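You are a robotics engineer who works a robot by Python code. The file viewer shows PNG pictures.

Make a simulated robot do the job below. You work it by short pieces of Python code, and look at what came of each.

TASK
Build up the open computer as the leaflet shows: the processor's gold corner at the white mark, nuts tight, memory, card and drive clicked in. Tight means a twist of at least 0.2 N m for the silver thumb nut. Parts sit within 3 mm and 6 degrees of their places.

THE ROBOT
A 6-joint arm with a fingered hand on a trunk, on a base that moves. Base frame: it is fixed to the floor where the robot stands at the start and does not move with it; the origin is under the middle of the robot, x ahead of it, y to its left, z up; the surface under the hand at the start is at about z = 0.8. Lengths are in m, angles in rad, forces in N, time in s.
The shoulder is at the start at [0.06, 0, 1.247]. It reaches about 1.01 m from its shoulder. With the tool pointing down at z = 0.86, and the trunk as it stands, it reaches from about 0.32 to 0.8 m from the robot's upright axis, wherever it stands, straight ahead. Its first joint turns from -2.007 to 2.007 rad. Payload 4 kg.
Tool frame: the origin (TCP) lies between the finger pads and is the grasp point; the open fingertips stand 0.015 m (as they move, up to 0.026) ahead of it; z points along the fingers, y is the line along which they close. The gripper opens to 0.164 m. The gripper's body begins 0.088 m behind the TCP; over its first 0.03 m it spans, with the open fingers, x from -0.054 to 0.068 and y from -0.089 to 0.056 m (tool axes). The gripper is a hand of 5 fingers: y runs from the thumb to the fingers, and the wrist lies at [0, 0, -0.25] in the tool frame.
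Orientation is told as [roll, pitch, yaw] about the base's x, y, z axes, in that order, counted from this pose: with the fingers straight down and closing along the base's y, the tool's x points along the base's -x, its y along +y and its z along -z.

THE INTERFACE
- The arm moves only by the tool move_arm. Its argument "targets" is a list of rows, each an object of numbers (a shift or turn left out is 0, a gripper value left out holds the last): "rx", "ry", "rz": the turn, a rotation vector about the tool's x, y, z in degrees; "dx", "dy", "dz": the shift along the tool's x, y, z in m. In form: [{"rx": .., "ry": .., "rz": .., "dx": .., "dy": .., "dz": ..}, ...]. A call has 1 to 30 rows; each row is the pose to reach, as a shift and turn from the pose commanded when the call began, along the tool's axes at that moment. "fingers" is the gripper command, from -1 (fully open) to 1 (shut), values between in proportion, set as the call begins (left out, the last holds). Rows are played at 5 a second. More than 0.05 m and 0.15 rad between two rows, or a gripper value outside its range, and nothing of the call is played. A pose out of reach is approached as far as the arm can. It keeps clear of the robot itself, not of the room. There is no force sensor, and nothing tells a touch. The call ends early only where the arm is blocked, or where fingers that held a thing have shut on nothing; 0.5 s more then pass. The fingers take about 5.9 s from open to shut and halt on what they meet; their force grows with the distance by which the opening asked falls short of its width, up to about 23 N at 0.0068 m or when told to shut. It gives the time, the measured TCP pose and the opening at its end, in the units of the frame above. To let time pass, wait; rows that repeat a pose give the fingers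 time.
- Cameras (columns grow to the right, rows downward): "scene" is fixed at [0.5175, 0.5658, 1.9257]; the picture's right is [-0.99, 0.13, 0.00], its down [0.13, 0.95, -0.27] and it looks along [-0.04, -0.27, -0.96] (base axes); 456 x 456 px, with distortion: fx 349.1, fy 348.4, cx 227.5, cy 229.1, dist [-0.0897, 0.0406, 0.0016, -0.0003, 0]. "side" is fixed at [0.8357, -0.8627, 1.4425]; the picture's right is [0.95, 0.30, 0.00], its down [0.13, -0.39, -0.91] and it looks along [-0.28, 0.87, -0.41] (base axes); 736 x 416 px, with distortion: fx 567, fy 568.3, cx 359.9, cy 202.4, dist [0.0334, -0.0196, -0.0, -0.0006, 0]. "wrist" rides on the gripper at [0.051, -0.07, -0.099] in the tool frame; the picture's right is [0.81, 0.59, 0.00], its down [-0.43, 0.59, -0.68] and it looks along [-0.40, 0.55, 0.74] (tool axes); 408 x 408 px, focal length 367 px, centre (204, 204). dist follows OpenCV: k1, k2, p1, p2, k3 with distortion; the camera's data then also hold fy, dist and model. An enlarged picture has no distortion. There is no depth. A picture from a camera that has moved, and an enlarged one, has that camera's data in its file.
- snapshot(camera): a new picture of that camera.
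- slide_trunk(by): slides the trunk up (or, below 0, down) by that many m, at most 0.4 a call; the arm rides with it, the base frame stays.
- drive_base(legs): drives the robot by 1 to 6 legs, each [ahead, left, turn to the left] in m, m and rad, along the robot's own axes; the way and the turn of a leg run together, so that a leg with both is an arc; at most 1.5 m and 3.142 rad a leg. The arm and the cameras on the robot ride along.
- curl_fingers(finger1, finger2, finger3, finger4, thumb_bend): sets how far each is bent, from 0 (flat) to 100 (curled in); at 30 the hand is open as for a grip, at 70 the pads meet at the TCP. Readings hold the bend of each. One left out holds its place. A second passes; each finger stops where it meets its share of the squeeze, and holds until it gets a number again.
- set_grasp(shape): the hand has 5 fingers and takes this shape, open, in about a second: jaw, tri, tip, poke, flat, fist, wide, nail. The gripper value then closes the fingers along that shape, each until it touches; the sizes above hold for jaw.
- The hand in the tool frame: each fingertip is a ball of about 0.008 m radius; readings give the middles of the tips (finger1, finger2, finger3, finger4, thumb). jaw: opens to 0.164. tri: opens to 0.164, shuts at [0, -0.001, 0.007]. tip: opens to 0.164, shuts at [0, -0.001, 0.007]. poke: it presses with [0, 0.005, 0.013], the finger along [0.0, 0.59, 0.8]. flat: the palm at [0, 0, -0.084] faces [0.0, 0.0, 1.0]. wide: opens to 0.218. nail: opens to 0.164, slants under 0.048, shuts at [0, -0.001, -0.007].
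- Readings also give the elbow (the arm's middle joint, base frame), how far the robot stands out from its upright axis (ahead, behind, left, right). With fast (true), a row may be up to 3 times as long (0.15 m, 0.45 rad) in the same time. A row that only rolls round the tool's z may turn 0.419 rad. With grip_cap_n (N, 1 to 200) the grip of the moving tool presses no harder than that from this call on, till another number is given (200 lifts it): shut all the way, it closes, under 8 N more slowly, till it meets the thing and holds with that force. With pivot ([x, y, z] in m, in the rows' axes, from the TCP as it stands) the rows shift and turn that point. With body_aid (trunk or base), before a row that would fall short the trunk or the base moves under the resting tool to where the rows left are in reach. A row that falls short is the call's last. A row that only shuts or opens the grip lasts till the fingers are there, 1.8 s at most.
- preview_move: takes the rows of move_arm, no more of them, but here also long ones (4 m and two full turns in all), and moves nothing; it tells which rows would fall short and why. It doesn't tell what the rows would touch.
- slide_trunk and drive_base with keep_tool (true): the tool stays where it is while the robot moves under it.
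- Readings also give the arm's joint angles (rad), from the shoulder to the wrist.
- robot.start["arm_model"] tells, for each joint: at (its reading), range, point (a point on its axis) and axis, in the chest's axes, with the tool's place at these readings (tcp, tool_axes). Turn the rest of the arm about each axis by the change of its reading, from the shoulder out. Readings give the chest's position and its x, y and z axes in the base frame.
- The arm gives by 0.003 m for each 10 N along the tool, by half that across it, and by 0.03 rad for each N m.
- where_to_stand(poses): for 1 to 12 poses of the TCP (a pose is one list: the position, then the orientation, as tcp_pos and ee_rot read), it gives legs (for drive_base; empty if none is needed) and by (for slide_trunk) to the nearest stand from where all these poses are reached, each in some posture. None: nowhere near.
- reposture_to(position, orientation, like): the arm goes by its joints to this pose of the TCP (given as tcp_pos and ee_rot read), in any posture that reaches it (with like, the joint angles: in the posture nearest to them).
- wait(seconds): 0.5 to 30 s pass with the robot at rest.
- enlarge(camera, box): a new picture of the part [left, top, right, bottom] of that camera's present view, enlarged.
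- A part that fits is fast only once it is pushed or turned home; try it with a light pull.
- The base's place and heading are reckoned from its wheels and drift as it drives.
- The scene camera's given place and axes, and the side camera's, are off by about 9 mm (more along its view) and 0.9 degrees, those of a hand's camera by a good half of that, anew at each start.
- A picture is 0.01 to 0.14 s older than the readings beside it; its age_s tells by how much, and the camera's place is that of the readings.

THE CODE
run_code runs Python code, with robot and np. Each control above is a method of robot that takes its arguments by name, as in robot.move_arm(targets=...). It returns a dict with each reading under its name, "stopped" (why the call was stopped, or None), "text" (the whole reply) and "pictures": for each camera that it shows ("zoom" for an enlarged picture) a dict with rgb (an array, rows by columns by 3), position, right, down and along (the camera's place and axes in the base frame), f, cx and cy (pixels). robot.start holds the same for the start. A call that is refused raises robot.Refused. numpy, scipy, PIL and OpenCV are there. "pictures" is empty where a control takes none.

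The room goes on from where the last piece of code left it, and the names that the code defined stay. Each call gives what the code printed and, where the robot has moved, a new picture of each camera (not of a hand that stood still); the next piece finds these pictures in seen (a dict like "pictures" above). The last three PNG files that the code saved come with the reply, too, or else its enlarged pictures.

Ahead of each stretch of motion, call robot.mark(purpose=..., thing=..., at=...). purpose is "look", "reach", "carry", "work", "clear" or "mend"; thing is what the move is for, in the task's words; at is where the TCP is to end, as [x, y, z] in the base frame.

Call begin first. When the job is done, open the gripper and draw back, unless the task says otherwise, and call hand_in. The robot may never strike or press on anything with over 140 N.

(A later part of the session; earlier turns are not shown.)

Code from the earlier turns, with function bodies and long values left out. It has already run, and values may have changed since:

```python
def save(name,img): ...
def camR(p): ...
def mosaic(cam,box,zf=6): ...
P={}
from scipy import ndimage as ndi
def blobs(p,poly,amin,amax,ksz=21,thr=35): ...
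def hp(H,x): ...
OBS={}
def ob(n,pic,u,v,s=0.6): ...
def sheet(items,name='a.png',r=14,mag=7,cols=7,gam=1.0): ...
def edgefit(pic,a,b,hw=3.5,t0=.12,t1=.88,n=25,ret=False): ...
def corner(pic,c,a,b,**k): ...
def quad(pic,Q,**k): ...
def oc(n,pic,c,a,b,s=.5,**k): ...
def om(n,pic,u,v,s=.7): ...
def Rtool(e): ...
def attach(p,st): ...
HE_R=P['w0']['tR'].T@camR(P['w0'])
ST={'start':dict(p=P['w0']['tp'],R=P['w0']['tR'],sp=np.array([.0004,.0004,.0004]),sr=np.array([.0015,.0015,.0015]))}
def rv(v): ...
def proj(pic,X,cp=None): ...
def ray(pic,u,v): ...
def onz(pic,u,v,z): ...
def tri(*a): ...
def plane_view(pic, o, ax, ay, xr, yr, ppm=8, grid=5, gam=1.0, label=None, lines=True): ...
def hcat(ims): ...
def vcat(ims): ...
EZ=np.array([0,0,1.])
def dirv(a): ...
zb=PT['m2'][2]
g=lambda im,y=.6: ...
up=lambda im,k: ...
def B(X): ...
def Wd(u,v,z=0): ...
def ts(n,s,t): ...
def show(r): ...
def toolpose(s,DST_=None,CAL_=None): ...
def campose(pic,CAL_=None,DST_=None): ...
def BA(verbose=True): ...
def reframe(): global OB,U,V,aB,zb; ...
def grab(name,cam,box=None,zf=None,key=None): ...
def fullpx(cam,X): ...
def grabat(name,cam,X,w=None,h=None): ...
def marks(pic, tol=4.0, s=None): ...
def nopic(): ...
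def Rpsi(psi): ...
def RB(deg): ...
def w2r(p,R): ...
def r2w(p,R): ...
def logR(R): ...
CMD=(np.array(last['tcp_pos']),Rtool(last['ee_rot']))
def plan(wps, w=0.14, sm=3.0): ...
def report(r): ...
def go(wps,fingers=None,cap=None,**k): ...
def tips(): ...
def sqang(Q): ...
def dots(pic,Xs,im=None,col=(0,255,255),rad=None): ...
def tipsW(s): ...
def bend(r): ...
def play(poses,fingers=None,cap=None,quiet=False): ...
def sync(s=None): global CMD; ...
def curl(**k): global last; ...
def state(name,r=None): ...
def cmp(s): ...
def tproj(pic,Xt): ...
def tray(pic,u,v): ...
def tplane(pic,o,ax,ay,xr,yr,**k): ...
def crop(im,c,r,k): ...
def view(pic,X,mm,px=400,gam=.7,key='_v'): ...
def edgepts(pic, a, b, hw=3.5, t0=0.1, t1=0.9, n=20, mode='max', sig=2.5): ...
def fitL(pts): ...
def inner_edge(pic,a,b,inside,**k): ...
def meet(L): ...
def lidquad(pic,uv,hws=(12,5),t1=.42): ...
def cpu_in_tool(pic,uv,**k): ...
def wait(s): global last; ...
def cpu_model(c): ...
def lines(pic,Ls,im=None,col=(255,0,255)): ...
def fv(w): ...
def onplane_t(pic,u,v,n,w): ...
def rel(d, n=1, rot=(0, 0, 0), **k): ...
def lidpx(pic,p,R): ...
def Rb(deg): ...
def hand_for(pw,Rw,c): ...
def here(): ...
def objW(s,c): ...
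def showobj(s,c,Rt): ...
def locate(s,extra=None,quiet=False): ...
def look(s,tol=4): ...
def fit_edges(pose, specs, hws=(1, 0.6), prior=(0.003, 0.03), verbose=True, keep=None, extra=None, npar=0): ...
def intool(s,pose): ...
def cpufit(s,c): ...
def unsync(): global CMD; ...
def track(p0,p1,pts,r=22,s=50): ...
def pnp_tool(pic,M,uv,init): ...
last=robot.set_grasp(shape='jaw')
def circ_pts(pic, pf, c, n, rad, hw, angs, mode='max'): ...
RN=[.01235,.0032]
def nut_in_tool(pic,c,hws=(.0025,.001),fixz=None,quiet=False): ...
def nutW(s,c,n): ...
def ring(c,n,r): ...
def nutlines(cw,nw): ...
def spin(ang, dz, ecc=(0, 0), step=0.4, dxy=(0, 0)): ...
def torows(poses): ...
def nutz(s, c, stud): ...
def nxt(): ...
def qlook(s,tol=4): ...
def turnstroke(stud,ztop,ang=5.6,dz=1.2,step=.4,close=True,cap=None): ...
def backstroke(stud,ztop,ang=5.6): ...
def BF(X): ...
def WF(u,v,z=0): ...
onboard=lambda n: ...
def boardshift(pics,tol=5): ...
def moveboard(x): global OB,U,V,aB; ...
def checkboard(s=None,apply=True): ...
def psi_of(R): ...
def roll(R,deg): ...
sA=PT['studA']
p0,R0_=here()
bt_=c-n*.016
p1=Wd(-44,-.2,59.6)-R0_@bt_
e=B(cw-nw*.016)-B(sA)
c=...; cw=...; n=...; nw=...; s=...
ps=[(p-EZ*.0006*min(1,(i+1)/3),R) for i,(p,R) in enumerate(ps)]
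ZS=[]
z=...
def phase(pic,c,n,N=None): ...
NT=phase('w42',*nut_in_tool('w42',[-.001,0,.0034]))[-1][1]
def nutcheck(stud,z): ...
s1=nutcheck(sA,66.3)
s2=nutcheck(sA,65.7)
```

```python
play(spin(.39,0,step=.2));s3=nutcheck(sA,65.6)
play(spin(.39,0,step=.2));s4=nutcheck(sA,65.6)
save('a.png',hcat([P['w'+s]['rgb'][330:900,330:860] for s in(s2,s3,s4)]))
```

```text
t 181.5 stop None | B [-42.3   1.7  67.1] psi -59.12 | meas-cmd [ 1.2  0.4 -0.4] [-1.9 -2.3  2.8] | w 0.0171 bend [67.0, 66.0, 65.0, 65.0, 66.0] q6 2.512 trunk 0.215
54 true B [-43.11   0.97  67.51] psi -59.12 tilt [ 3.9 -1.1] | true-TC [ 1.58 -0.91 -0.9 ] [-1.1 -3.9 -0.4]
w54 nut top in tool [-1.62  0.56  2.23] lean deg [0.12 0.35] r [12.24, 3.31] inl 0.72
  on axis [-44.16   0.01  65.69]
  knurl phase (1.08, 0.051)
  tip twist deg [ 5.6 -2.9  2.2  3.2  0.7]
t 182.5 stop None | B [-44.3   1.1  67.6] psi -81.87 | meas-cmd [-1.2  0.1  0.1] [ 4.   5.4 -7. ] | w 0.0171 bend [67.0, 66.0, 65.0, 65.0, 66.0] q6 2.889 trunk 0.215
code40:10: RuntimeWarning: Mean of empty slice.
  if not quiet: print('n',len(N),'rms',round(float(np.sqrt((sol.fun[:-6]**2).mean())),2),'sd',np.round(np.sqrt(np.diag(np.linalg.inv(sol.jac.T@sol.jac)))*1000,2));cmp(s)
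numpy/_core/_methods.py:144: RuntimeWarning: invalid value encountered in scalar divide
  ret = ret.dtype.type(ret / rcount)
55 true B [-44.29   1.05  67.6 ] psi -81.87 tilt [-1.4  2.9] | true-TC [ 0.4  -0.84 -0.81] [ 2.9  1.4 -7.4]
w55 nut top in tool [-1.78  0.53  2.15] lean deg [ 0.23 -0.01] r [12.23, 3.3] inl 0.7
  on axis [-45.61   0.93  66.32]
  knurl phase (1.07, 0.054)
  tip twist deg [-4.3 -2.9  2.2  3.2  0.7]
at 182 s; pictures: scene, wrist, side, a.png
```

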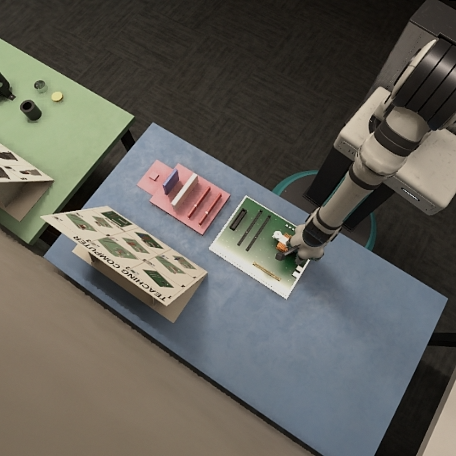

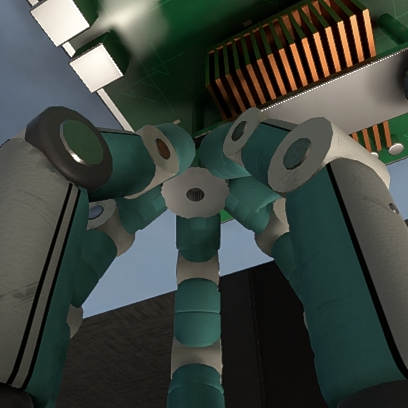

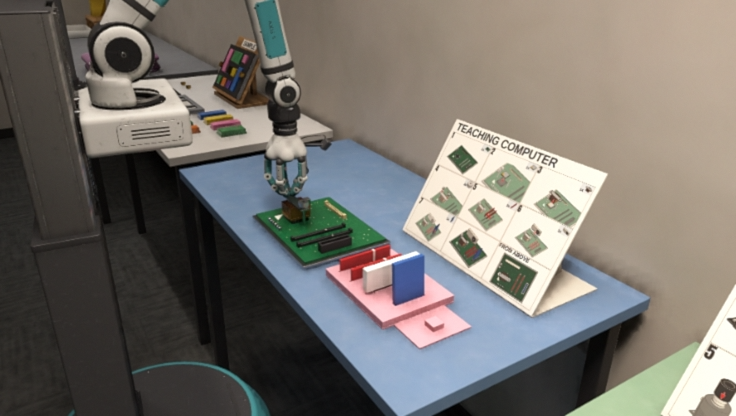

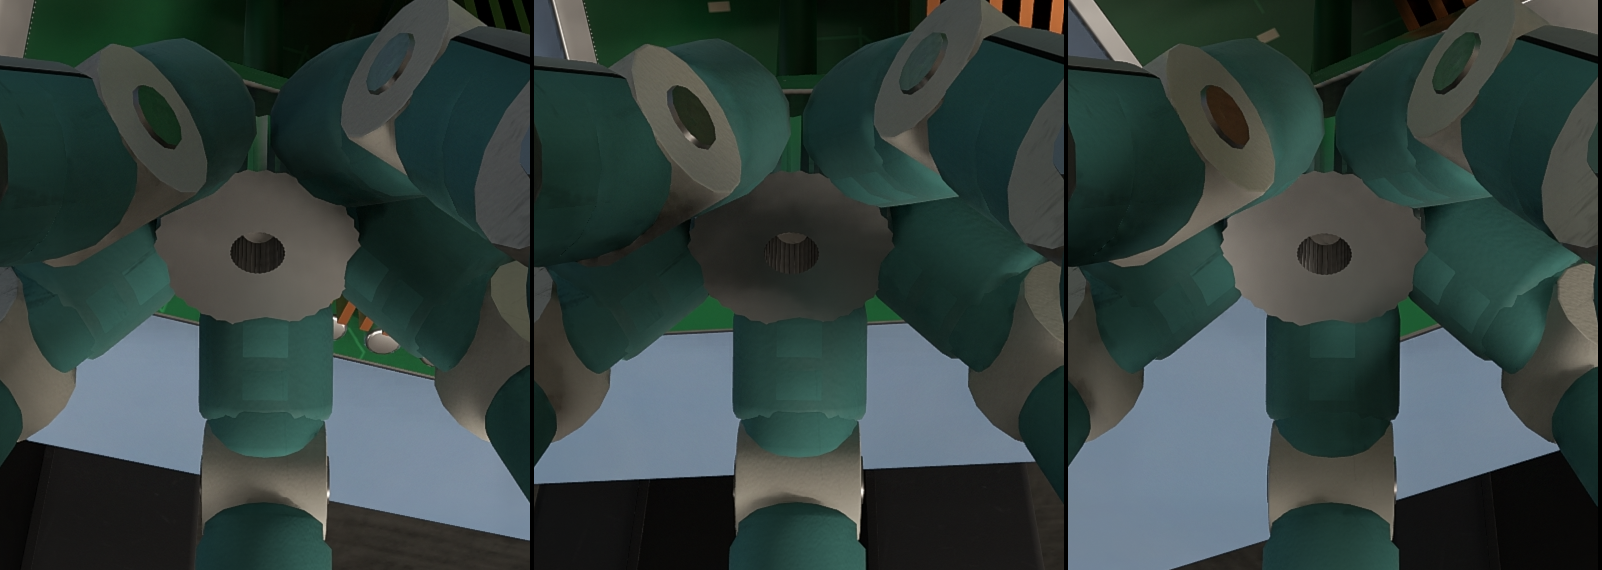

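```python
import warnings;warnings.simplefilter('ignore')
def f3pos(pic,y0=770,y1=810):
    # middle of finger 3's light knuckle, across the picture
    im=P[pic]['rgb'][y0:y1,480:720].astype(float).mean(0);gg=np.linalg.norm(ndi.gaussian_filter1d(im,1.5,axis=0,order=1),axis=1)
    sc=[(gg[i]+gg[i+w],i+w/2) for w in range(118,132) for i in range(240-w)];return 480+max(sc)[1]
z=backstroke(sA,65.55,2.7)
play([CMD],fingers=1);sa=nutcheck(sA,65.5);ph0=phase('w'+sa,*nut_in_tool('w'+sa,intool(sa,(Wd(-44,0,65.5),np.eye(3)))[0],quiet=True),NT)[0];f0=f3pos('w'+sa);S=[sa]
for i in range(6):
    play(spin(.26,0,step=.14));s=nutcheck(sA,65.5);S.append(s)
    ph=phase('w'+s,*nut_in_tool('w'+s,intool(s,(Wd(-44,0,65.5),np.eye(3)))[0],quiet=True),NT)[0];f=f3pos('w'+s);print('  f3',f-f0)
    if abs((ph-ph0+5)%10-5)>1.8 or abs(f-f0)>5: break
save('a.png',hcat([P['w'+s]['rgb'][330:900,330:860] for s in(S[0],S[-2],S[-1])]))
```

```text
56 true B [-42.98   0.63  68.2 ] psi 73.37 tilt [-2.9  3.5] | true-TC [ 1.71 -1.25 -0.05] [3.5 2.9 1.9]
w56 nut top in tool [ 1.11 -0.98  2.4 ] lean deg [0.28 0.02] r [12.32, 3.27] inl 0.97
  on axis [-44.13   0.17  65.5 ]
t 187.8 stop None | B [-43.9  -0.   67. ] psi 73.19 | meas-cmd [-0.9 -0.7 -1.2] [-3.4 -2.9 -3.2] | w 0.0195 bend [66.0, 66.0, 66.0, 67.0, 65.0] q6 0.18 trunk 0.215
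57 true B [-43.79   0.3   66.92] psi 73.20 tilt [-0.7 -0.6] | true-TC [ 0.9  -1.59 -1.33] [-0.6  0.7 -1. ]
w57 nut top in tool [ 0.47 -0.48  1.05] lean deg [-0.29  0.04] r [12.26, 3.28] inl 0.78
  on axis [-44.12   0.17  65.5 ]
  knurl phase (4.14, 0.056)
  tip twist deg [-2.7 -0.3  0.9 -1.5 -0.7]
t 188.7 stop None | B [-44.   -0.2  66.9] psi 58.41 | meas-cmd [-0.2 -0.5 -0. ] [-4.   3.3  1.8] | w 0.0197 bend [66.0, 66.0, 66.0, 66.0, 65.0] q6 0.435 trunk 0.215
58 true B [-43.89   0.22  66.87] psi 59.59 tilt [-3.2 -1.9] | true-TC [ 0.81 -1.67 -1.38] [-1.9  3.2 21.4]
w58 nut top in tool [ 0.24 -0.3   1.21] lean deg [-0.01 -0.15] r [12.26, 3.27] inl 0.79
  on axis [-44.07   0.16  65.42]
  knurl phase (4.3, 0.053)
  tip twist deg [-2.7  1.1  0.9  2.6 -0.7]
  f3 -2.5
t 189.8 stop None | B [-44.2  -0.3  66.9] psi 43.57 | meas-cmd [-0.3 -0.5  0. ] [ -0.2  -2.5 -19.7] | w 0.0197 bend [66.0, 66.0, 66.0, 67.0, 65.0] q6 0.709 trunk 0.215
59 true B [-43.89   0.14  66.77] psi 43.56 tilt [-0.6  1.1] | true-TC [ 0.81 -1.75 -1.48] [1.1 0.6 1.7]
w59 nut top in tool [ 0.35 -0.36  1.11] lean deg [0.11 0.08] r [12.27, 3.26] inl 0.76
  on axis [-44.02   0.2   65.23]
  knurl phase (-4.49, 0.066)
  tip twist deg [-2.7  4.5  0.9  2.6 -0.7]
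  f3 2.0
t 190.8 stop None | B [-44.1  -0.3  66.9] psi 28.67 | meas-cmd [-0.2 -0.5  0.1] [-5.9 -2.2  0.1] | w 0.0197 bend [66.0, 66.0, 66.0, 67.0, 65.0] q6 0.956 trunk 0.215
60 true B [-43.79   0.19  66.66] psi 28.65 tilt [-0.4 -6.3] | true-TC [ 0.91 -1.7  -1.59] [-6.3  0.4  1.5]
w60 nut top in tool [ 0.26 -0.4   1.22] lean deg [-0.   -0.09] r [12.28, 3.26] inl 0.76
  on axis [-43.97   0.18  65.1 ]
  knurl phase (-4.6, 0.063)
  tip twist deg [-2.7 -0.1  0.9  2.6 -0.7]
  f3 4.0
t 191.8 stop None | B [-44.3  -0.4  66.8] psi 13.66 | meas-cmd [-0.5 -0.6  0.1] [ 5.6  2.5 -1.8] | w 0.0202 bend [66.0, 66.0, 66.0, 66.0, 65.0] q6 1.208 trunk 0.215
61 true B [-43.92   0.14  66.67] psi 13.78 tilt [-2.6 -0.6] | true-TC [ 0.78 -1.75 -1.58] [-0.6  2.6  1.9]
w61 nut top in tool [ 0.37 -0.7   0.76] lean deg [-0.28 -0.19] r [12.24, 3.28] inl 0.76
  on axis [-43.99   0.02  65.01]
  knurl phase (-3.97, 0.061)
  tip twist deg [-2.7  4.1  2.7  2.6 -0.7]
  f3 -5.5
at 192 s; pictures: scene, wrist, side, a.png
```

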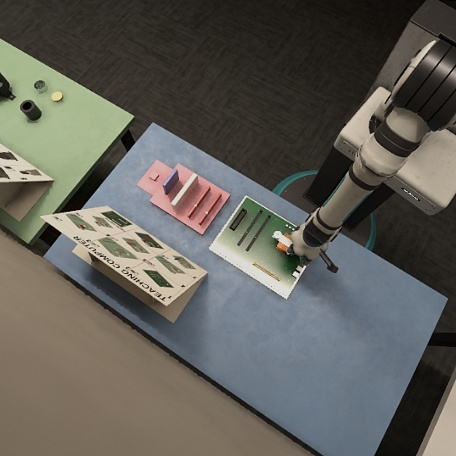

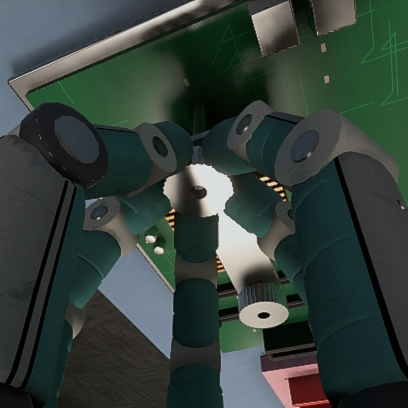

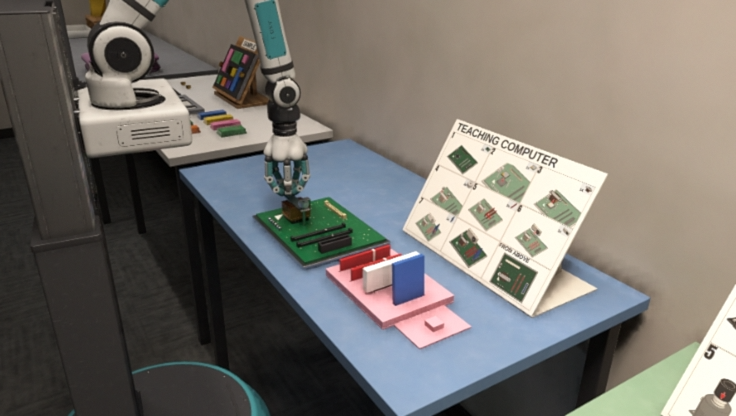

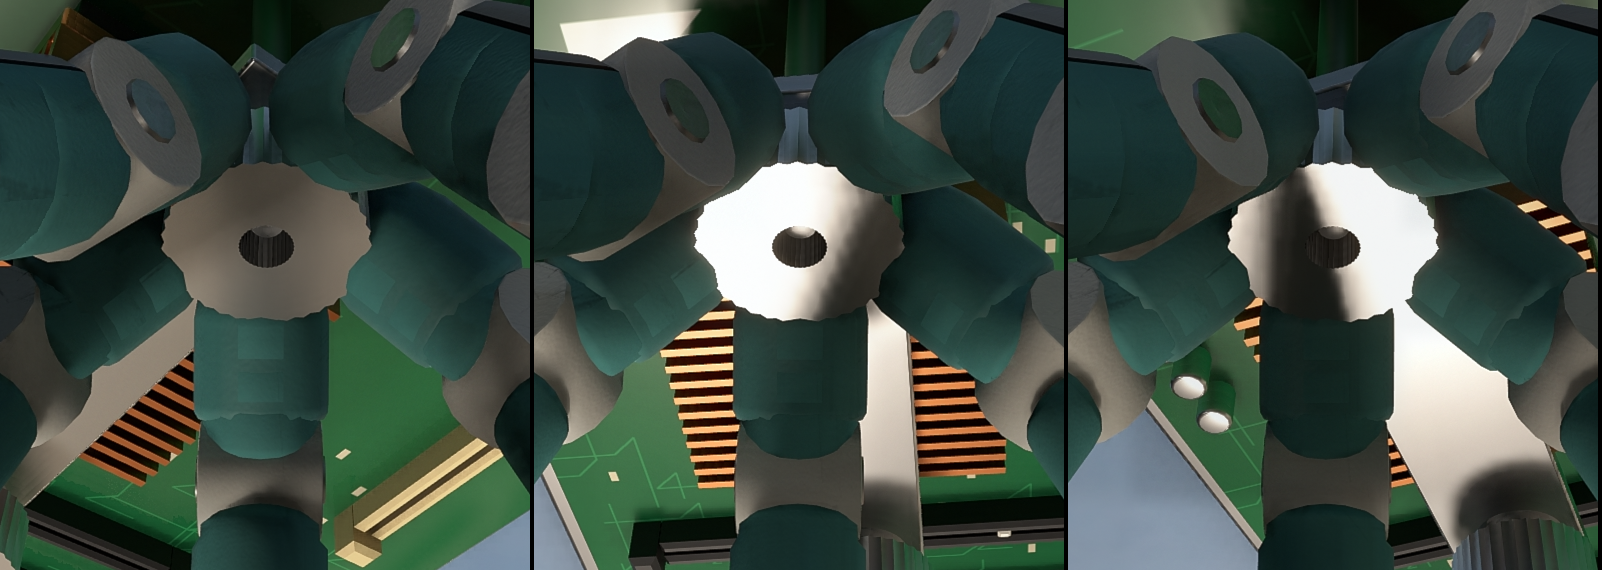

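```python
def getph(s,u=-44): return phase('w'+s,*nut_in_tool('w'+s,intool(s,(Wd(u,0,65.3),np.eye(3)))[0],quiet=True),NT)[0]
for i in range(6):
    ph0=ph
    play(spin(.26,0,step=.14));s=nutcheck(sA,65.3);S.append(s)
    ph=getph(s);f=f3pos('w'+s);print('  f3',f-f0)
    if abs((ph-ph0+5)%10-5)>1.8 or abs(f-f0)>10: break
save('a.png',hcat([P['w'+s]['rgb'][330:900,330:860] for s in(S[0],S[-2],S[-1])]))
```

```text
t 192.7 stop None | B [-44.2  -0.1  67.4] psi -1.07 | meas-cmd [-0.3 -0.2  0.7] [-2.3 -0.6  0.9] | w 0.0199 bend [66.0, 66.0, 66.0, 66.0, 65.0] q6 1.475 trunk 0.215
62 true B [-43.99   0.17  67.4 ] psi -1.07 tilt [-2.  -2.8] | true-TC [ 0.71 -1.73 -0.85] [-2.9  1.9  2.7]
w62 nut top in tool [ 0.17 -0.31  1.13] lean deg [-0.27 -0.18] r [12.25, 3.25] inl 0.74
  on axis [-43.95   0.06  65.75]
  knurl phase (-3.67, 0.069)
  tip twist deg [-0.   4.1 -1.   2.6 -0.7]
  f3 0.0
t 193.7 stop None | B [-44.3  -0.2  67.4] psi -15.91 | meas-cmd [-0.3 -0.4  0. ] [ 0.7 -2.4  1. ] | w 0.0199 bend [66.0, 66.0, 66.0, 67.0, 65.0] q6 1.747 trunk 0.215
63 true B [-44.03   0.18  67.28] psi -15.91 tilt [ 0.5 -2. ] | true-TC [ 0.67 -1.71 -0.97] [-2.  -0.5  3.7]
w63 nut top in tool [ 0.19 -0.34  1.19] lean deg [-0.    0.04] r [12.29, 3.27] inl 0.81
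  on axis [-43.97   0.01  65.46]
  knurl phase (-4.28, 0.075)
  tip twist deg [-0.  -0.3 -1.   2.6 -0.7]
  f3 2.5
t 194.8 stop None | B [-44.3  -0.2  67.5] psi -31.32 | meas-cmd [-0.3 -0.3  0.2] [ 3.2  4.4 -9. ] | w 0.0197 bend [66.0, 66.0, 66.0, 66.0, 65.0] q6 1.986 trunk 0.215
64 true B [-43.86  -0.08  67.52] psi -31.32 tilt [-3.8  1.3] | true-TC [ 0.84 -1.97 -0.73] [ 1.2  3.8 -5.3]
w64 nut top in tool [ 0.13 -0.24  1.28] lean deg [-0.09  0.21] r [12.26, 3.28] inl 0.78
  on axis [-43.95   0.01  66.05]
  knurl phase (-3.93, 0.069)
  tip twist deg [-0.   2.4 -1.   2.6 -0.7]
  f3 2.5
t 195.9 stop None | B [-44.6   0.   67.5] psi -45.93 | meas-cmd [-0.7  0.1 -0. ] [-6.8 -3.8  5. ] | w 0.0201 bend [66.0, 66.0, 66.0, 67.0, 65.0] q6 2.272 trunk 0.215
65 true B [-44.07   0.32  67.34] psi -45.93 tilt [ 0.1 -5.5] | true-TC [ 0.63 -1.58 -0.91] [-5.5 -0.1 -0.3]
w65 nut top in tool [ 0.27 -0.3   1.16] lean deg [-0.46  0.14] r [12.28, 3.28] inl 0.77
  on axis [-44.    -0.01  65.35]
  knurl phase (-4.26, 0.062)
  tip twist deg [-0.   2.4 -1.   2.6 -0.7]
  f3 2.5
t 197.0 stop None | B [-44.6   0.   67.5] psi -60.90 | meas-cmd [-0.5 -0.3  0.2] [ 5.9  1.5 -1.2] | w 0.0197 bend [66.0, 66.0, 66.0, 67.0, 65.0] q6 2.512 trunk 0.215
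66 true B [-44.13   0.28  67.3 ] psi -60.90 tilt [-1.2  0.5] | true-TC [ 0.56 -1.62 -0.95] [ 0.5  1.2 -1.4]
w66 nut top in tool [ 0.22 -0.25  1.29] lean deg [-0.28 -0.26] r [12.25, 3.32] inl 0.77
  on axis [-44.15   0.01  65.31]
  knurl phase (-4.21, 0.059)
  tip twist deg [-0.   2.4 -1.   2.6 -0.7]
  f3 -1.5
t 198.1 stop None | B [-44.6   0.2  67.3] psi -75.85 | meas-cmd [-0.4 -0.1 -0. ] [ 1.9  1.5 -1. ] | w 0.0197 bend [66.0, 66.0, 66.0, 67.0, 65.0] q6 2.768 trunk 0.215
67 true B [-43.82   0.07  67.13] psi -75.85 tilt [-2.5  2.4] | true-TC [ 0.87 -1.82 -1.12] [ 2.4  2.5 -2.4]
w67 nut top in tool [ 0.36 -0.23  1.06] lean deg [-0.28 -0.22] r [12.28, 3.28] inl 0.74
  on axis [-43.75  -0.11  65.43]
  knurl phase (-4.19, 0.061)
  tip twist deg [-0.   2.4 -1.   2.6 -0.7]
  f3 0.5
at 198 s; pictures: scene, wrist, side, a.png
```

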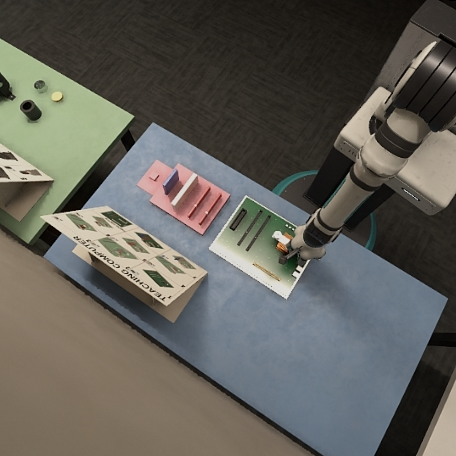

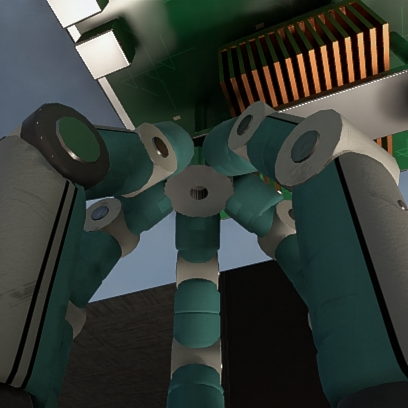

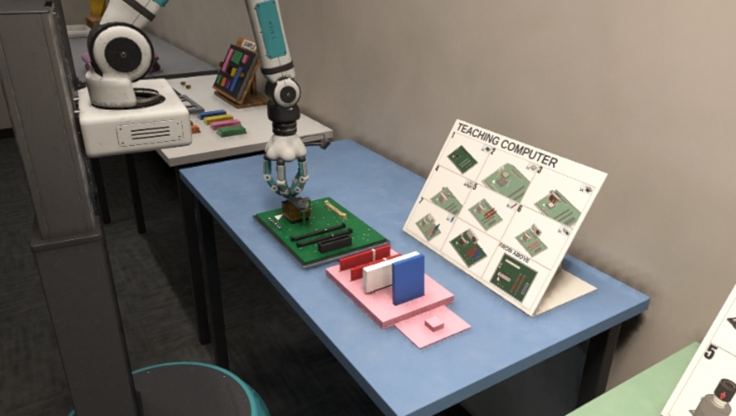

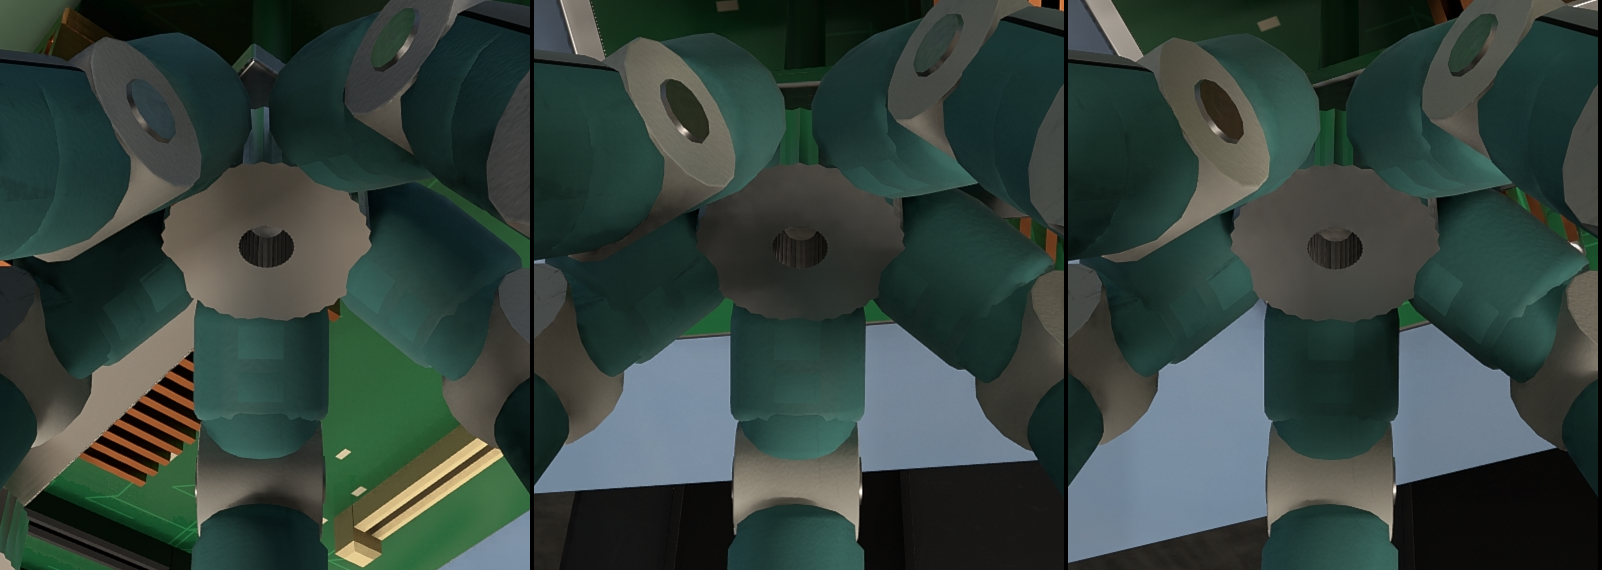

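```python
z=backstroke(sA,65.3,4.6)
def tighten(stud,u,nmax,ang=.44,close=True,z=65.0):
    global S
    if close: play([CMD],fingers=1)
    s=nutcheck(stud,z);S=[s];ph=getph(s,u);f0=f3pos('w'+s)
    for i in range(nmax):
        if last['joint angles'][6]+ang>2.93: break
        ph0=ph
        play(spin(ang,.05,step=.22),quiet=True);s=nutcheck(stud,z);S.append(s)
        ph=getph(s,u);f=f3pos('w'+s);print('  f3',f-f0,'w',last['grip_width'])
        if abs((ph-ph0+5)%10-5)>1.8 or abs(f-f0)>10 or last['stopped']: break
    save('a.png',hcat([P['w'+s]['rgb'][330:900,330:860] for s in(S[0],S[-2],S[-1])]))
def nutcheck(stud,z):
    s=nxt();qlook(s);X=stud.copy();X[2]=zb+z/1000
    c,n=nut_in_tool('w'+s,intool(s,(X,np.eye(3)))[0],quiet=True);nutz(s,c,stud);print('  in tool',np.round(c*1000,1),'knurl phase',phase('w'+s,c,n,NT));return s
tighten(sA,-44,10)
```

```text
68 true B [-44.13   1.34  67.76] psi -172.11 tilt [ 0.2 -0.2] | true-TC [ 0.56 -0.56 -0.24] [-0.2 -0.2  0.6]
w68 nut top in tool [0.45 0.89 3.74] lean deg [0.09 0.  ] r [12.29, 3.32] inl 0.97
  on axis [-43.89   0.19  65.44]
t 204.2 stop None | B [-43.8   0.6  67.8] psi -172.11 | meas-cmd [ 0.4 -0.8  0. ] [-1.9  0.8  0.1] | w 0.0184 bend [66.0, 65.0, 66.0, 66.0, 65.0] q6 -1.82 trunk 0.215
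69 true B [-43.76   0.58  67.8 ] psi -172.11 tilt [-0.7 -2.1] | true-TC [ 0.93 -1.31 -0.2 ] [-2.1  0.7  0.8]
  on axis [-44.03  -0.07  65.63]
  in tool [0.4 0.7 2.7] knurl phase (-0.85, 0.036)
70 true B [-43.81   0.02  67.7 ] psi 162.40 tilt [-3.1  0. ] | true-TC [ 0.89 -1.87 -0.25] [-0.   3.1 -4.2]
  on axis [-44.18  -0.13  65.14]
  in tool [0.2 0.4 2.7] knurl phase (-1.09, 0.053)
  f3 -2.5 w 0.0184
71 true B [-43.66  -0.15  67.74] psi 137.07 tilt [-4.3  1.4] | true-TC [ 1.04 -2.04 -0.16] [ 1.3  4.3 -6.3]
  on axis [-44.24  -0.05  65.09]
  in tool [0.4 0.4 2.5] knurl phase (-1.17, 0.054)
  f3 0.0 w 0.0182
72 true B [-43.82  -0.02  67.77] psi 112.94 tilt [-0.8 -4.5] | true-TC [ 0.88 -1.91 -0.08] [-4.5  0.7 12.5]
  on axis [-44.46   0.11  65.3 ]
  in tool [0.6 0.3 2.4] knurl phase (-0.82, 0.048)
  f3 2.0 w 0.0186
73 true B [-43.67  -0.32  67.81] psi 87.58 tilt [-2.5 -6. ] | true-TC [ 1.03 -2.21  0.01] [-6.   2.5 10. ]
  on axis [-44.2    0.16  65.07]
  in tool [0.5 0.6 2.9] knurl phase (-2.56, 0.049)
  f3 4.0 w 0.0186
74 true B [-44.02  -0.47  67.52] psi 61.99 tilt [0.6 1.3] | true-TC [ 0.68 -2.36 -0.23] [ 1.3 -0.6  3.3]
  on axis [-44.08   0.17  64.76]
  in tool [0.5 0.4 2.5] knurl phase (-3.45, 0.048)
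  f3 4.5 w 0.0186
75 true B [-44.19  -0.85  67.35] psi 37.06 tilt [-3.3 -1. ] | true-TC [ 0.52 -2.75 -0.35] [-1.   3.3  8.1]
  on axis [-44.     0.14  64.64]
  in tool [0.7 0.7 2.6] knurl phase (1.67, 0.067)
  f3 2.0 w 0.0186
at 210 s; pictures: scene, wrist, side, a.png
```

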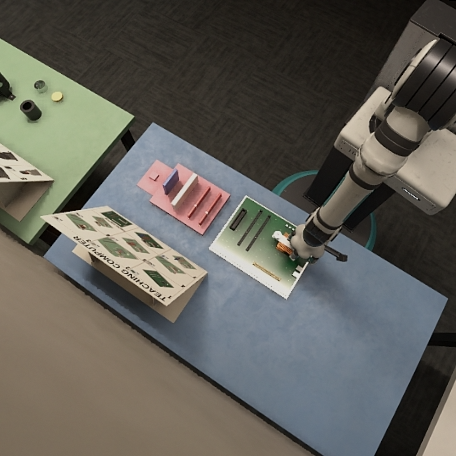

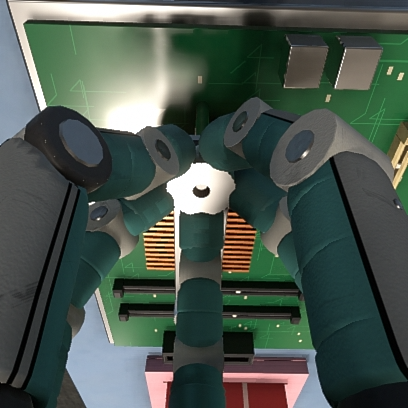

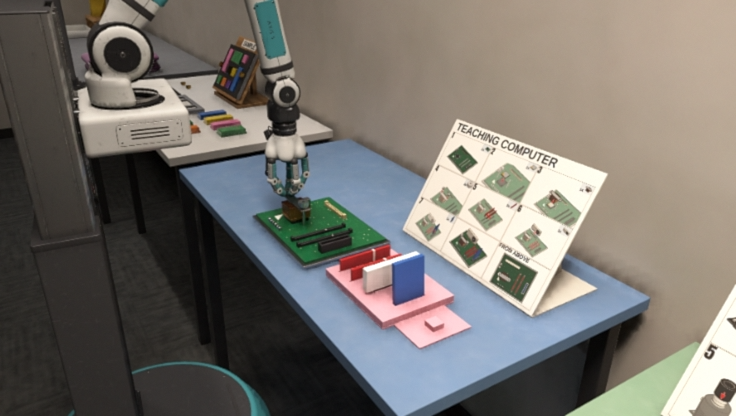

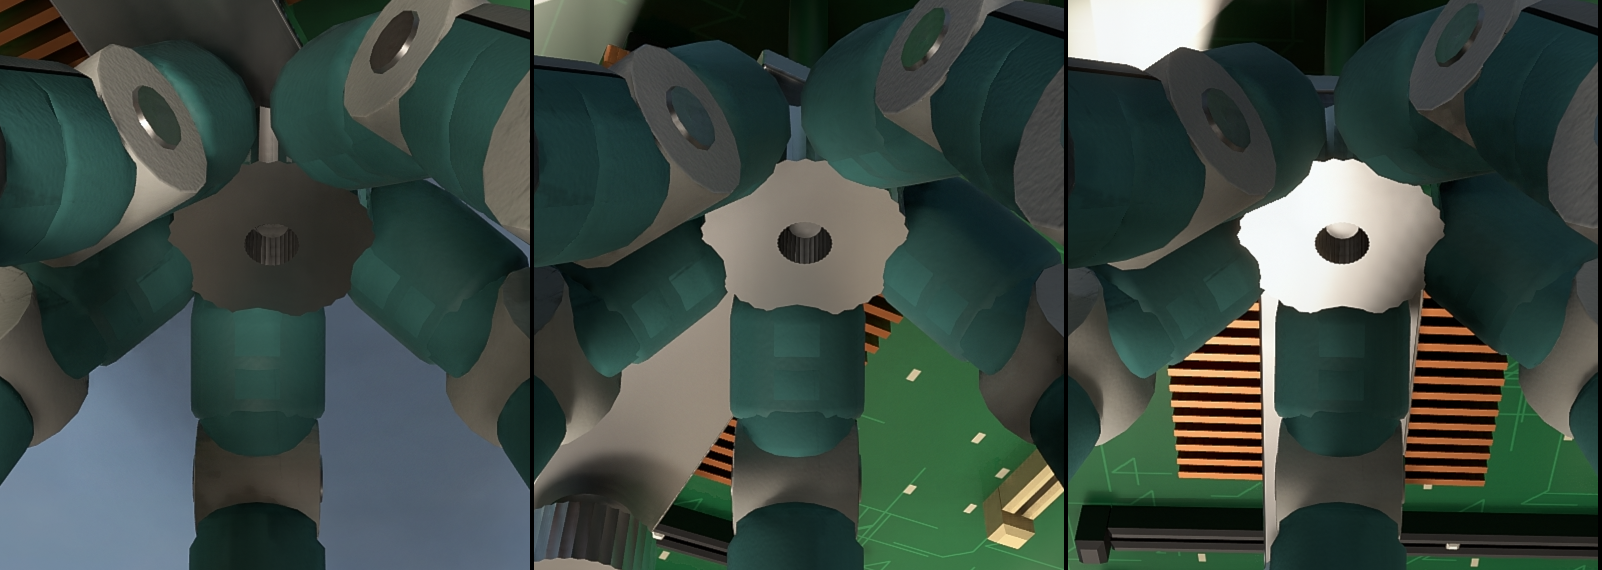

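```python
def f3tip(pic): 
    im=P[pic]['rgb'][680:725,490:720].astype(float).mean(0);gg=np.linalg.norm(ndi.gaussian_filter1d(im,1.5,axis=0,order=1),axis=1)
    sc=[(gg[i]*gg[i+w],i+w/2) for w in range(130,138) for i in range(230-w)];return 490+max(sc)[1]
def finish(stud,u,nmax,ang=.13):
    s=S[-1];ph=getph(s,u);ps_=psi_of(toolpose(s)[1]);stall=0
    for i in range(nmax):
        if last['joint angles'][6]+ang>2.95: break
        play(spin(ang,0,step=.14),quiet=True);s=nutcheck(stud,64.8);S.append(s)
        ph1=getph(s,u);ps1=psi_of(toolpose(s)[1]);step=(ps_-ps1)%360;lag=(ph-ph1+1.2)%10-1.2;ph,ps_=ph1,ps1
        print('  hand %.1f nut %.1f deg'%(step,step-lag),'f3 tip',f3tip('w'+s),'w',last['grip_width'])
        stall=stall+1 if step-lag<2 else 0
        if stall>=2 or last['stopped'] or np.hypot(*(B(toolpose(s)[0])-B(stud))[:2])>2.5: break
    save('a.png',hcat([P['w'+s]['rgb'][330:900,330:860] for s in(S[0],S[-2],S[-1])]))
print([f3tip('w'+s) for s in S])
finish(sA,-44,6)
```

```text
[587.5, 586.0, 587.5, 589.0, 592.5, 593.0, 603.5]
76 true B [-44.35  -0.24  67.07] psi 29.72 tilt [ 1.9 -2.2] | true-TC [ 0.36 -2.14 -0.63] [-2.2 -1.9 10.1]
  on axis [-43.98   0.16  64.49]
  in tool [-0.1  0.9  3.1] knurl phase (1.25, 0.069)
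  hand 7.3 nut 6.9 deg f3 tip 598.5 w 0.0186
77 true B [-44.84   0.19  67.23] psi 21.75 tilt [-0.5 -4.1] | true-TC [-0.14 -1.71 -0.47] [-4.1  0.4  0.9]
  on axis [-43.96   0.14  64.47]
  in tool [-0.2  0.6  2.5] knurl phase (3.58, 0.062)
  hand 8.0 nut 0.3 deg f3 tip 611.0 w 0.0188
78 true B [-45.18   0.26  67.39] psi 14.15 tilt [-3.7 -0. ] | true-TC [-0.48 -1.65 -0.31] [-0.1  3.7 -1.7]
  on axis [-43.98   0.04  64.31]
  in tool [0.  0.4 2.1] knurl phase (-4.67, 0.056)
  hand 7.6 nut -0.7 deg f3 tip 621.5 w 0.0187
at 213 s; pictures: scene, wrist, side, a.png
```

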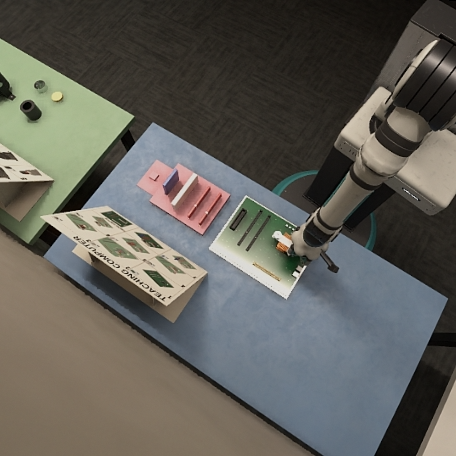

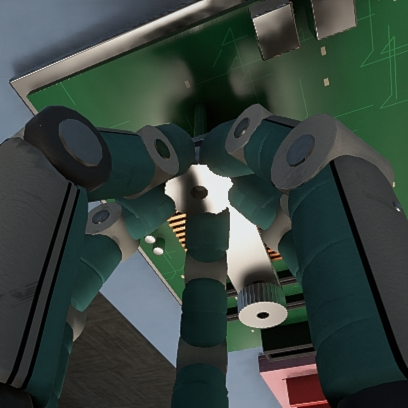

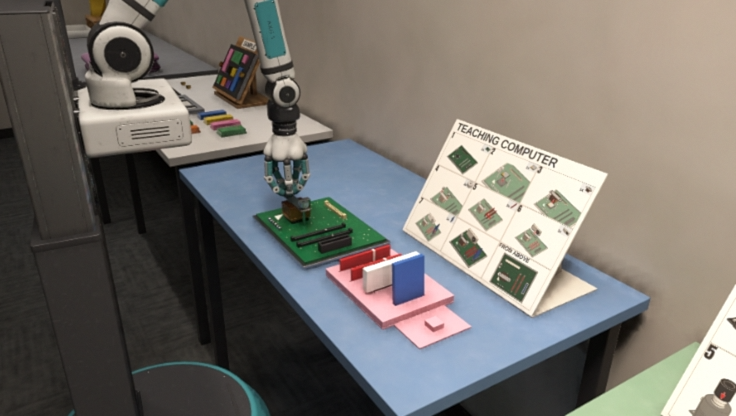

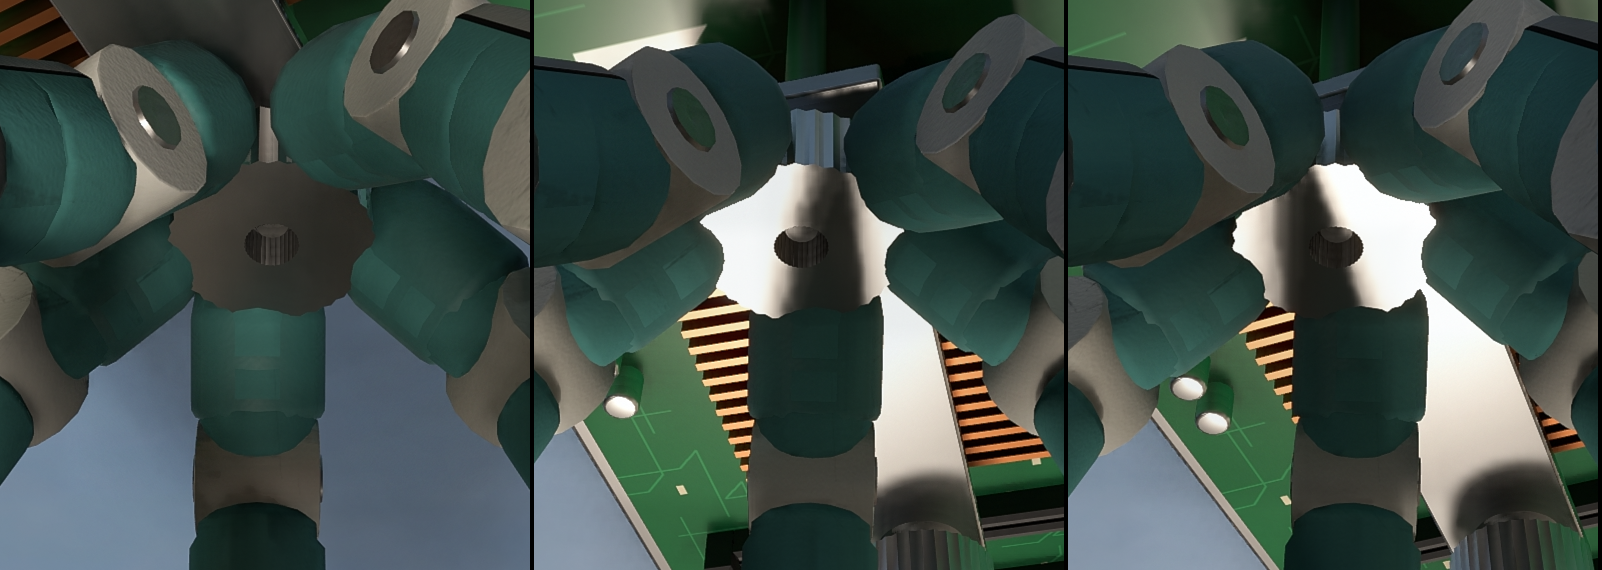

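```python
s=S[-1];grabat(s,'side',Wd(0,0,50));tips();print(np.round(B(tipsW(s)),1))
barL=lambda z:[[Wd(-56,-12,z),Wd(56,-12,z),Wd(56,12,z),Wd(-56,12,z),Wd(-56,-12,z)]]
k=view('s'+s,Wd(0,0,55),55,1100);save('a.png',lines(k,barL(48.7)+nutlines(Wd(44,0,65.5),EZ))[200:900])
save('b.png',lines(view('w'+s,Wd(44,0,55),28,600,gam=.6),barL(48.7)+nutlines(Wd(44,0,65.5),EZ)[:1]))
```

```text
tips [[15.4, -4.6, 6.2], [13.0, 10.8, 5.7], [-7.0, 15.8, 4.9], [-16.2, -3.0, 6.1], [0.3, -16.1, 5.9]]
[[-53.4  14.1  61.2]
 [-37.9  15.5  61.7]
 [-28.2  -2.7  62.4]
 [-44.1 -16.2  61.3]
 [-60.9  -3.4  61.5]]
at 213 s; pictures: a.png, b.png
```

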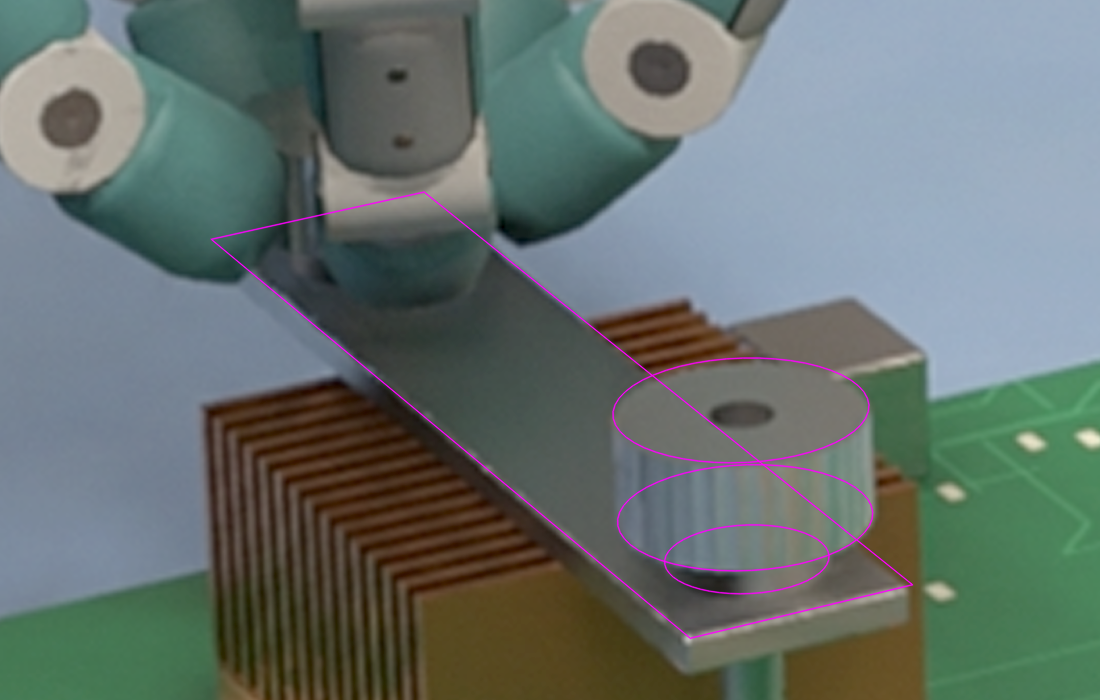

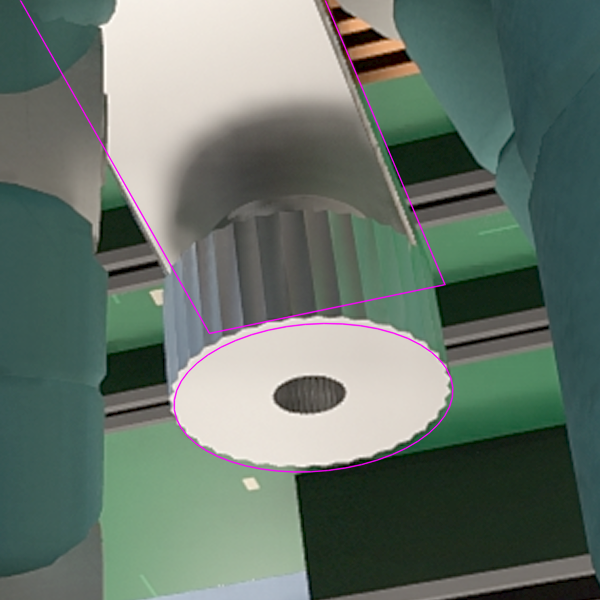

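```python
s=nxt();look(s)
for i in list(range(56,80)):
    s=str(i);st=ST[s];nm=sum('w'+s in OBS[n] for n in OBS);p,R=w2r(*toolpose(s))
    print(s,nm,'pic %.1f read %.1f'%(logR(R@st['tc'][1].T)[2]*1000,logR(st['R']@st['tc'][1].T)[2]*1000),'cam %.1f'%(logR(camR(P['w'+s])@HE_R.T@st['tc'][1].T)[2]*1000),np.round(np.degrees(np.angle(np.exp(1j*(np.arctan2(st['tips'][:,1],st['tips'][:,0])-np.radians([-18,54,126,198,270])))))),np.round(np.hypot(*st['tips'][:,:2].T)*1000,1))
checkboard(apply=False)
save('a.png',hcat([up(g(P['w'+s]['rgb'][250:],.7),.65) for s in('69','79')]))
```

```text
w79 2 marks; offset [-0.56 -0.15  6.86]
w79 2 marks; offset [ 0.   -0.    6.79]
n 2 rms 0.59 sd [0.34 0.25 0.66 3.   2.97 3.75]
79 true B [-45.18   0.26  67.4 ] psi 14.15 tilt [-3.7 -0. ] | true-TC [-0.49 -1.65 -0.3 ] [-0.1  3.7 -1.7]
56 8 pic 1.9 read 1.7 cam -0.6 [-1.  1.  0.  1. -2.] [25.7 26.  25.5 24.9 24.5]
57 8 pic -1.0 read -1.2 cam -3.0 [-3. -0.  1. -1. -1.] [17.5 16.7 16.5 15.1 17.6]
58 7 pic 21.4 read 0.8 cam 0.7 [-3.  1.  1.  3. -1.] [17.5 16.1 16.5 15.6 17.6]
59 9 pic 1.7 read 1.8 cam 1.1 [-3.  4.  1.  3. -1.] [17.5 15.5 17.5 15.6 17.6]
60 5 pic 1.5 read 1.7 cam -0.1 [-3. -0.  1.  3. -1.] [17.5 15.1 17.5 15.6 17.6]
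61 2 pic 1.9 read -0.2 cam -2.0 [-3.  4.  3.  3. -1.] [17.5 16.5 16.  15.6 17.6]
62 1 pic 2.7 read 2.7 cam 2.2 [-0.  4. -1.  3. -1.] [17.5 16.5 17.6 15.6 17.6]
63 1 pic 3.7 read 3.8 cam 1.5 [-0. -0. -1.  3. -1.] [17.5 16.9 17.6 15.6 17.6]
64 1 pic -5.3 read -5.2 cam -6.3 [-0.  2. -1.  3. -1.] [17.5 16.1 17.6 15.6 17.6]
65 1 pic -0.3 read -0.2 cam 0.7 [-0.  2. -1.  3. -1.] [17.5 16.1 17.6 15.6 17.6]
66 1 pic -1.4 read -1.4 cam -1.2 [-0.  2. -1.  3. -1.] [17.5 16.1 17.6 15.6 17.6]
67 1 pic -2.4 read -2.4 cam -3.7 [-0.  2. -1.  3. -1.] [17.5 16.1 17.6 15.6 17.6]
68 2 pic 0.6 read 0.8 cam -1.0 [-1.  1.  1.  0.  1.] [25.6 25.1 25.6 25.2 24.6]
69 0 pic 0.8 read 0.8 cam -2.0 [-1. -3.  4. -2. -3.] [16.3 17.8 16.8 16.2 15.6]
70 0 pic -4.2 read -4.2 cam -5.6 [-0.  1.  6. -2. -3.] [17.7 17.3 17.3 16.2 15.6]
71 1 pic -6.3 read -6.3 cam -6.8 [-0.  1. -3. -2. -3.] [17.7 17.3 16.8 16.2 15.6]
72 2 pic 12.5 read -2.2 cam -6.6 [-0.  1. -3. -2. -3.] [17.7 17.3 16.8 16.2 15.6]
73 7 pic 10.0 read -1.2 cam -5.0 [-3. -3. -3. -2. -3.] [17.5 17.1 16.8 16.2 15.6]
74 9 pic 3.3 read -0.2 cam -2.5 [-3. -3. -3. -2. -3.] [17.5 17.1 16.8 16.2 15.6]
75 8 pic 8.1 read 7.8 cam 6.7 [-3. -8. -4. -2.  2.] [17.5 17.7 17.6 16.2 15.2]
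76 6 pic 10.1 read 10.8 cam 8.6 [34. -6. -4. 39.  1.] [18.3 17.7 17.6 15.8 16.1]
77 5 pic 0.9 read -1.3 cam -3.7 [20. -8. -7.  9.  1.] [16.6 16.5 17.6 15.8 16.1]
78 2 pic -1.7 read -5.2 cam -8.3 [  1. -14. -12.  -8.   1.] [16.1 16.9 17.3 16.5 16.1]
79 2 pic -1.7 read -5.2 cam -8.3 [  1. -14. -12.  -8.   1.] [16.1 16.9 17.3 16.5 16.1]
['tb', 'sb'] 54 shift U,V mm, turn mrad [ 0.01  0.02 -0.12] inl 1.0
board since start [-1.63 -1.32] -0.2
at 213 s; pictures: a.png
```

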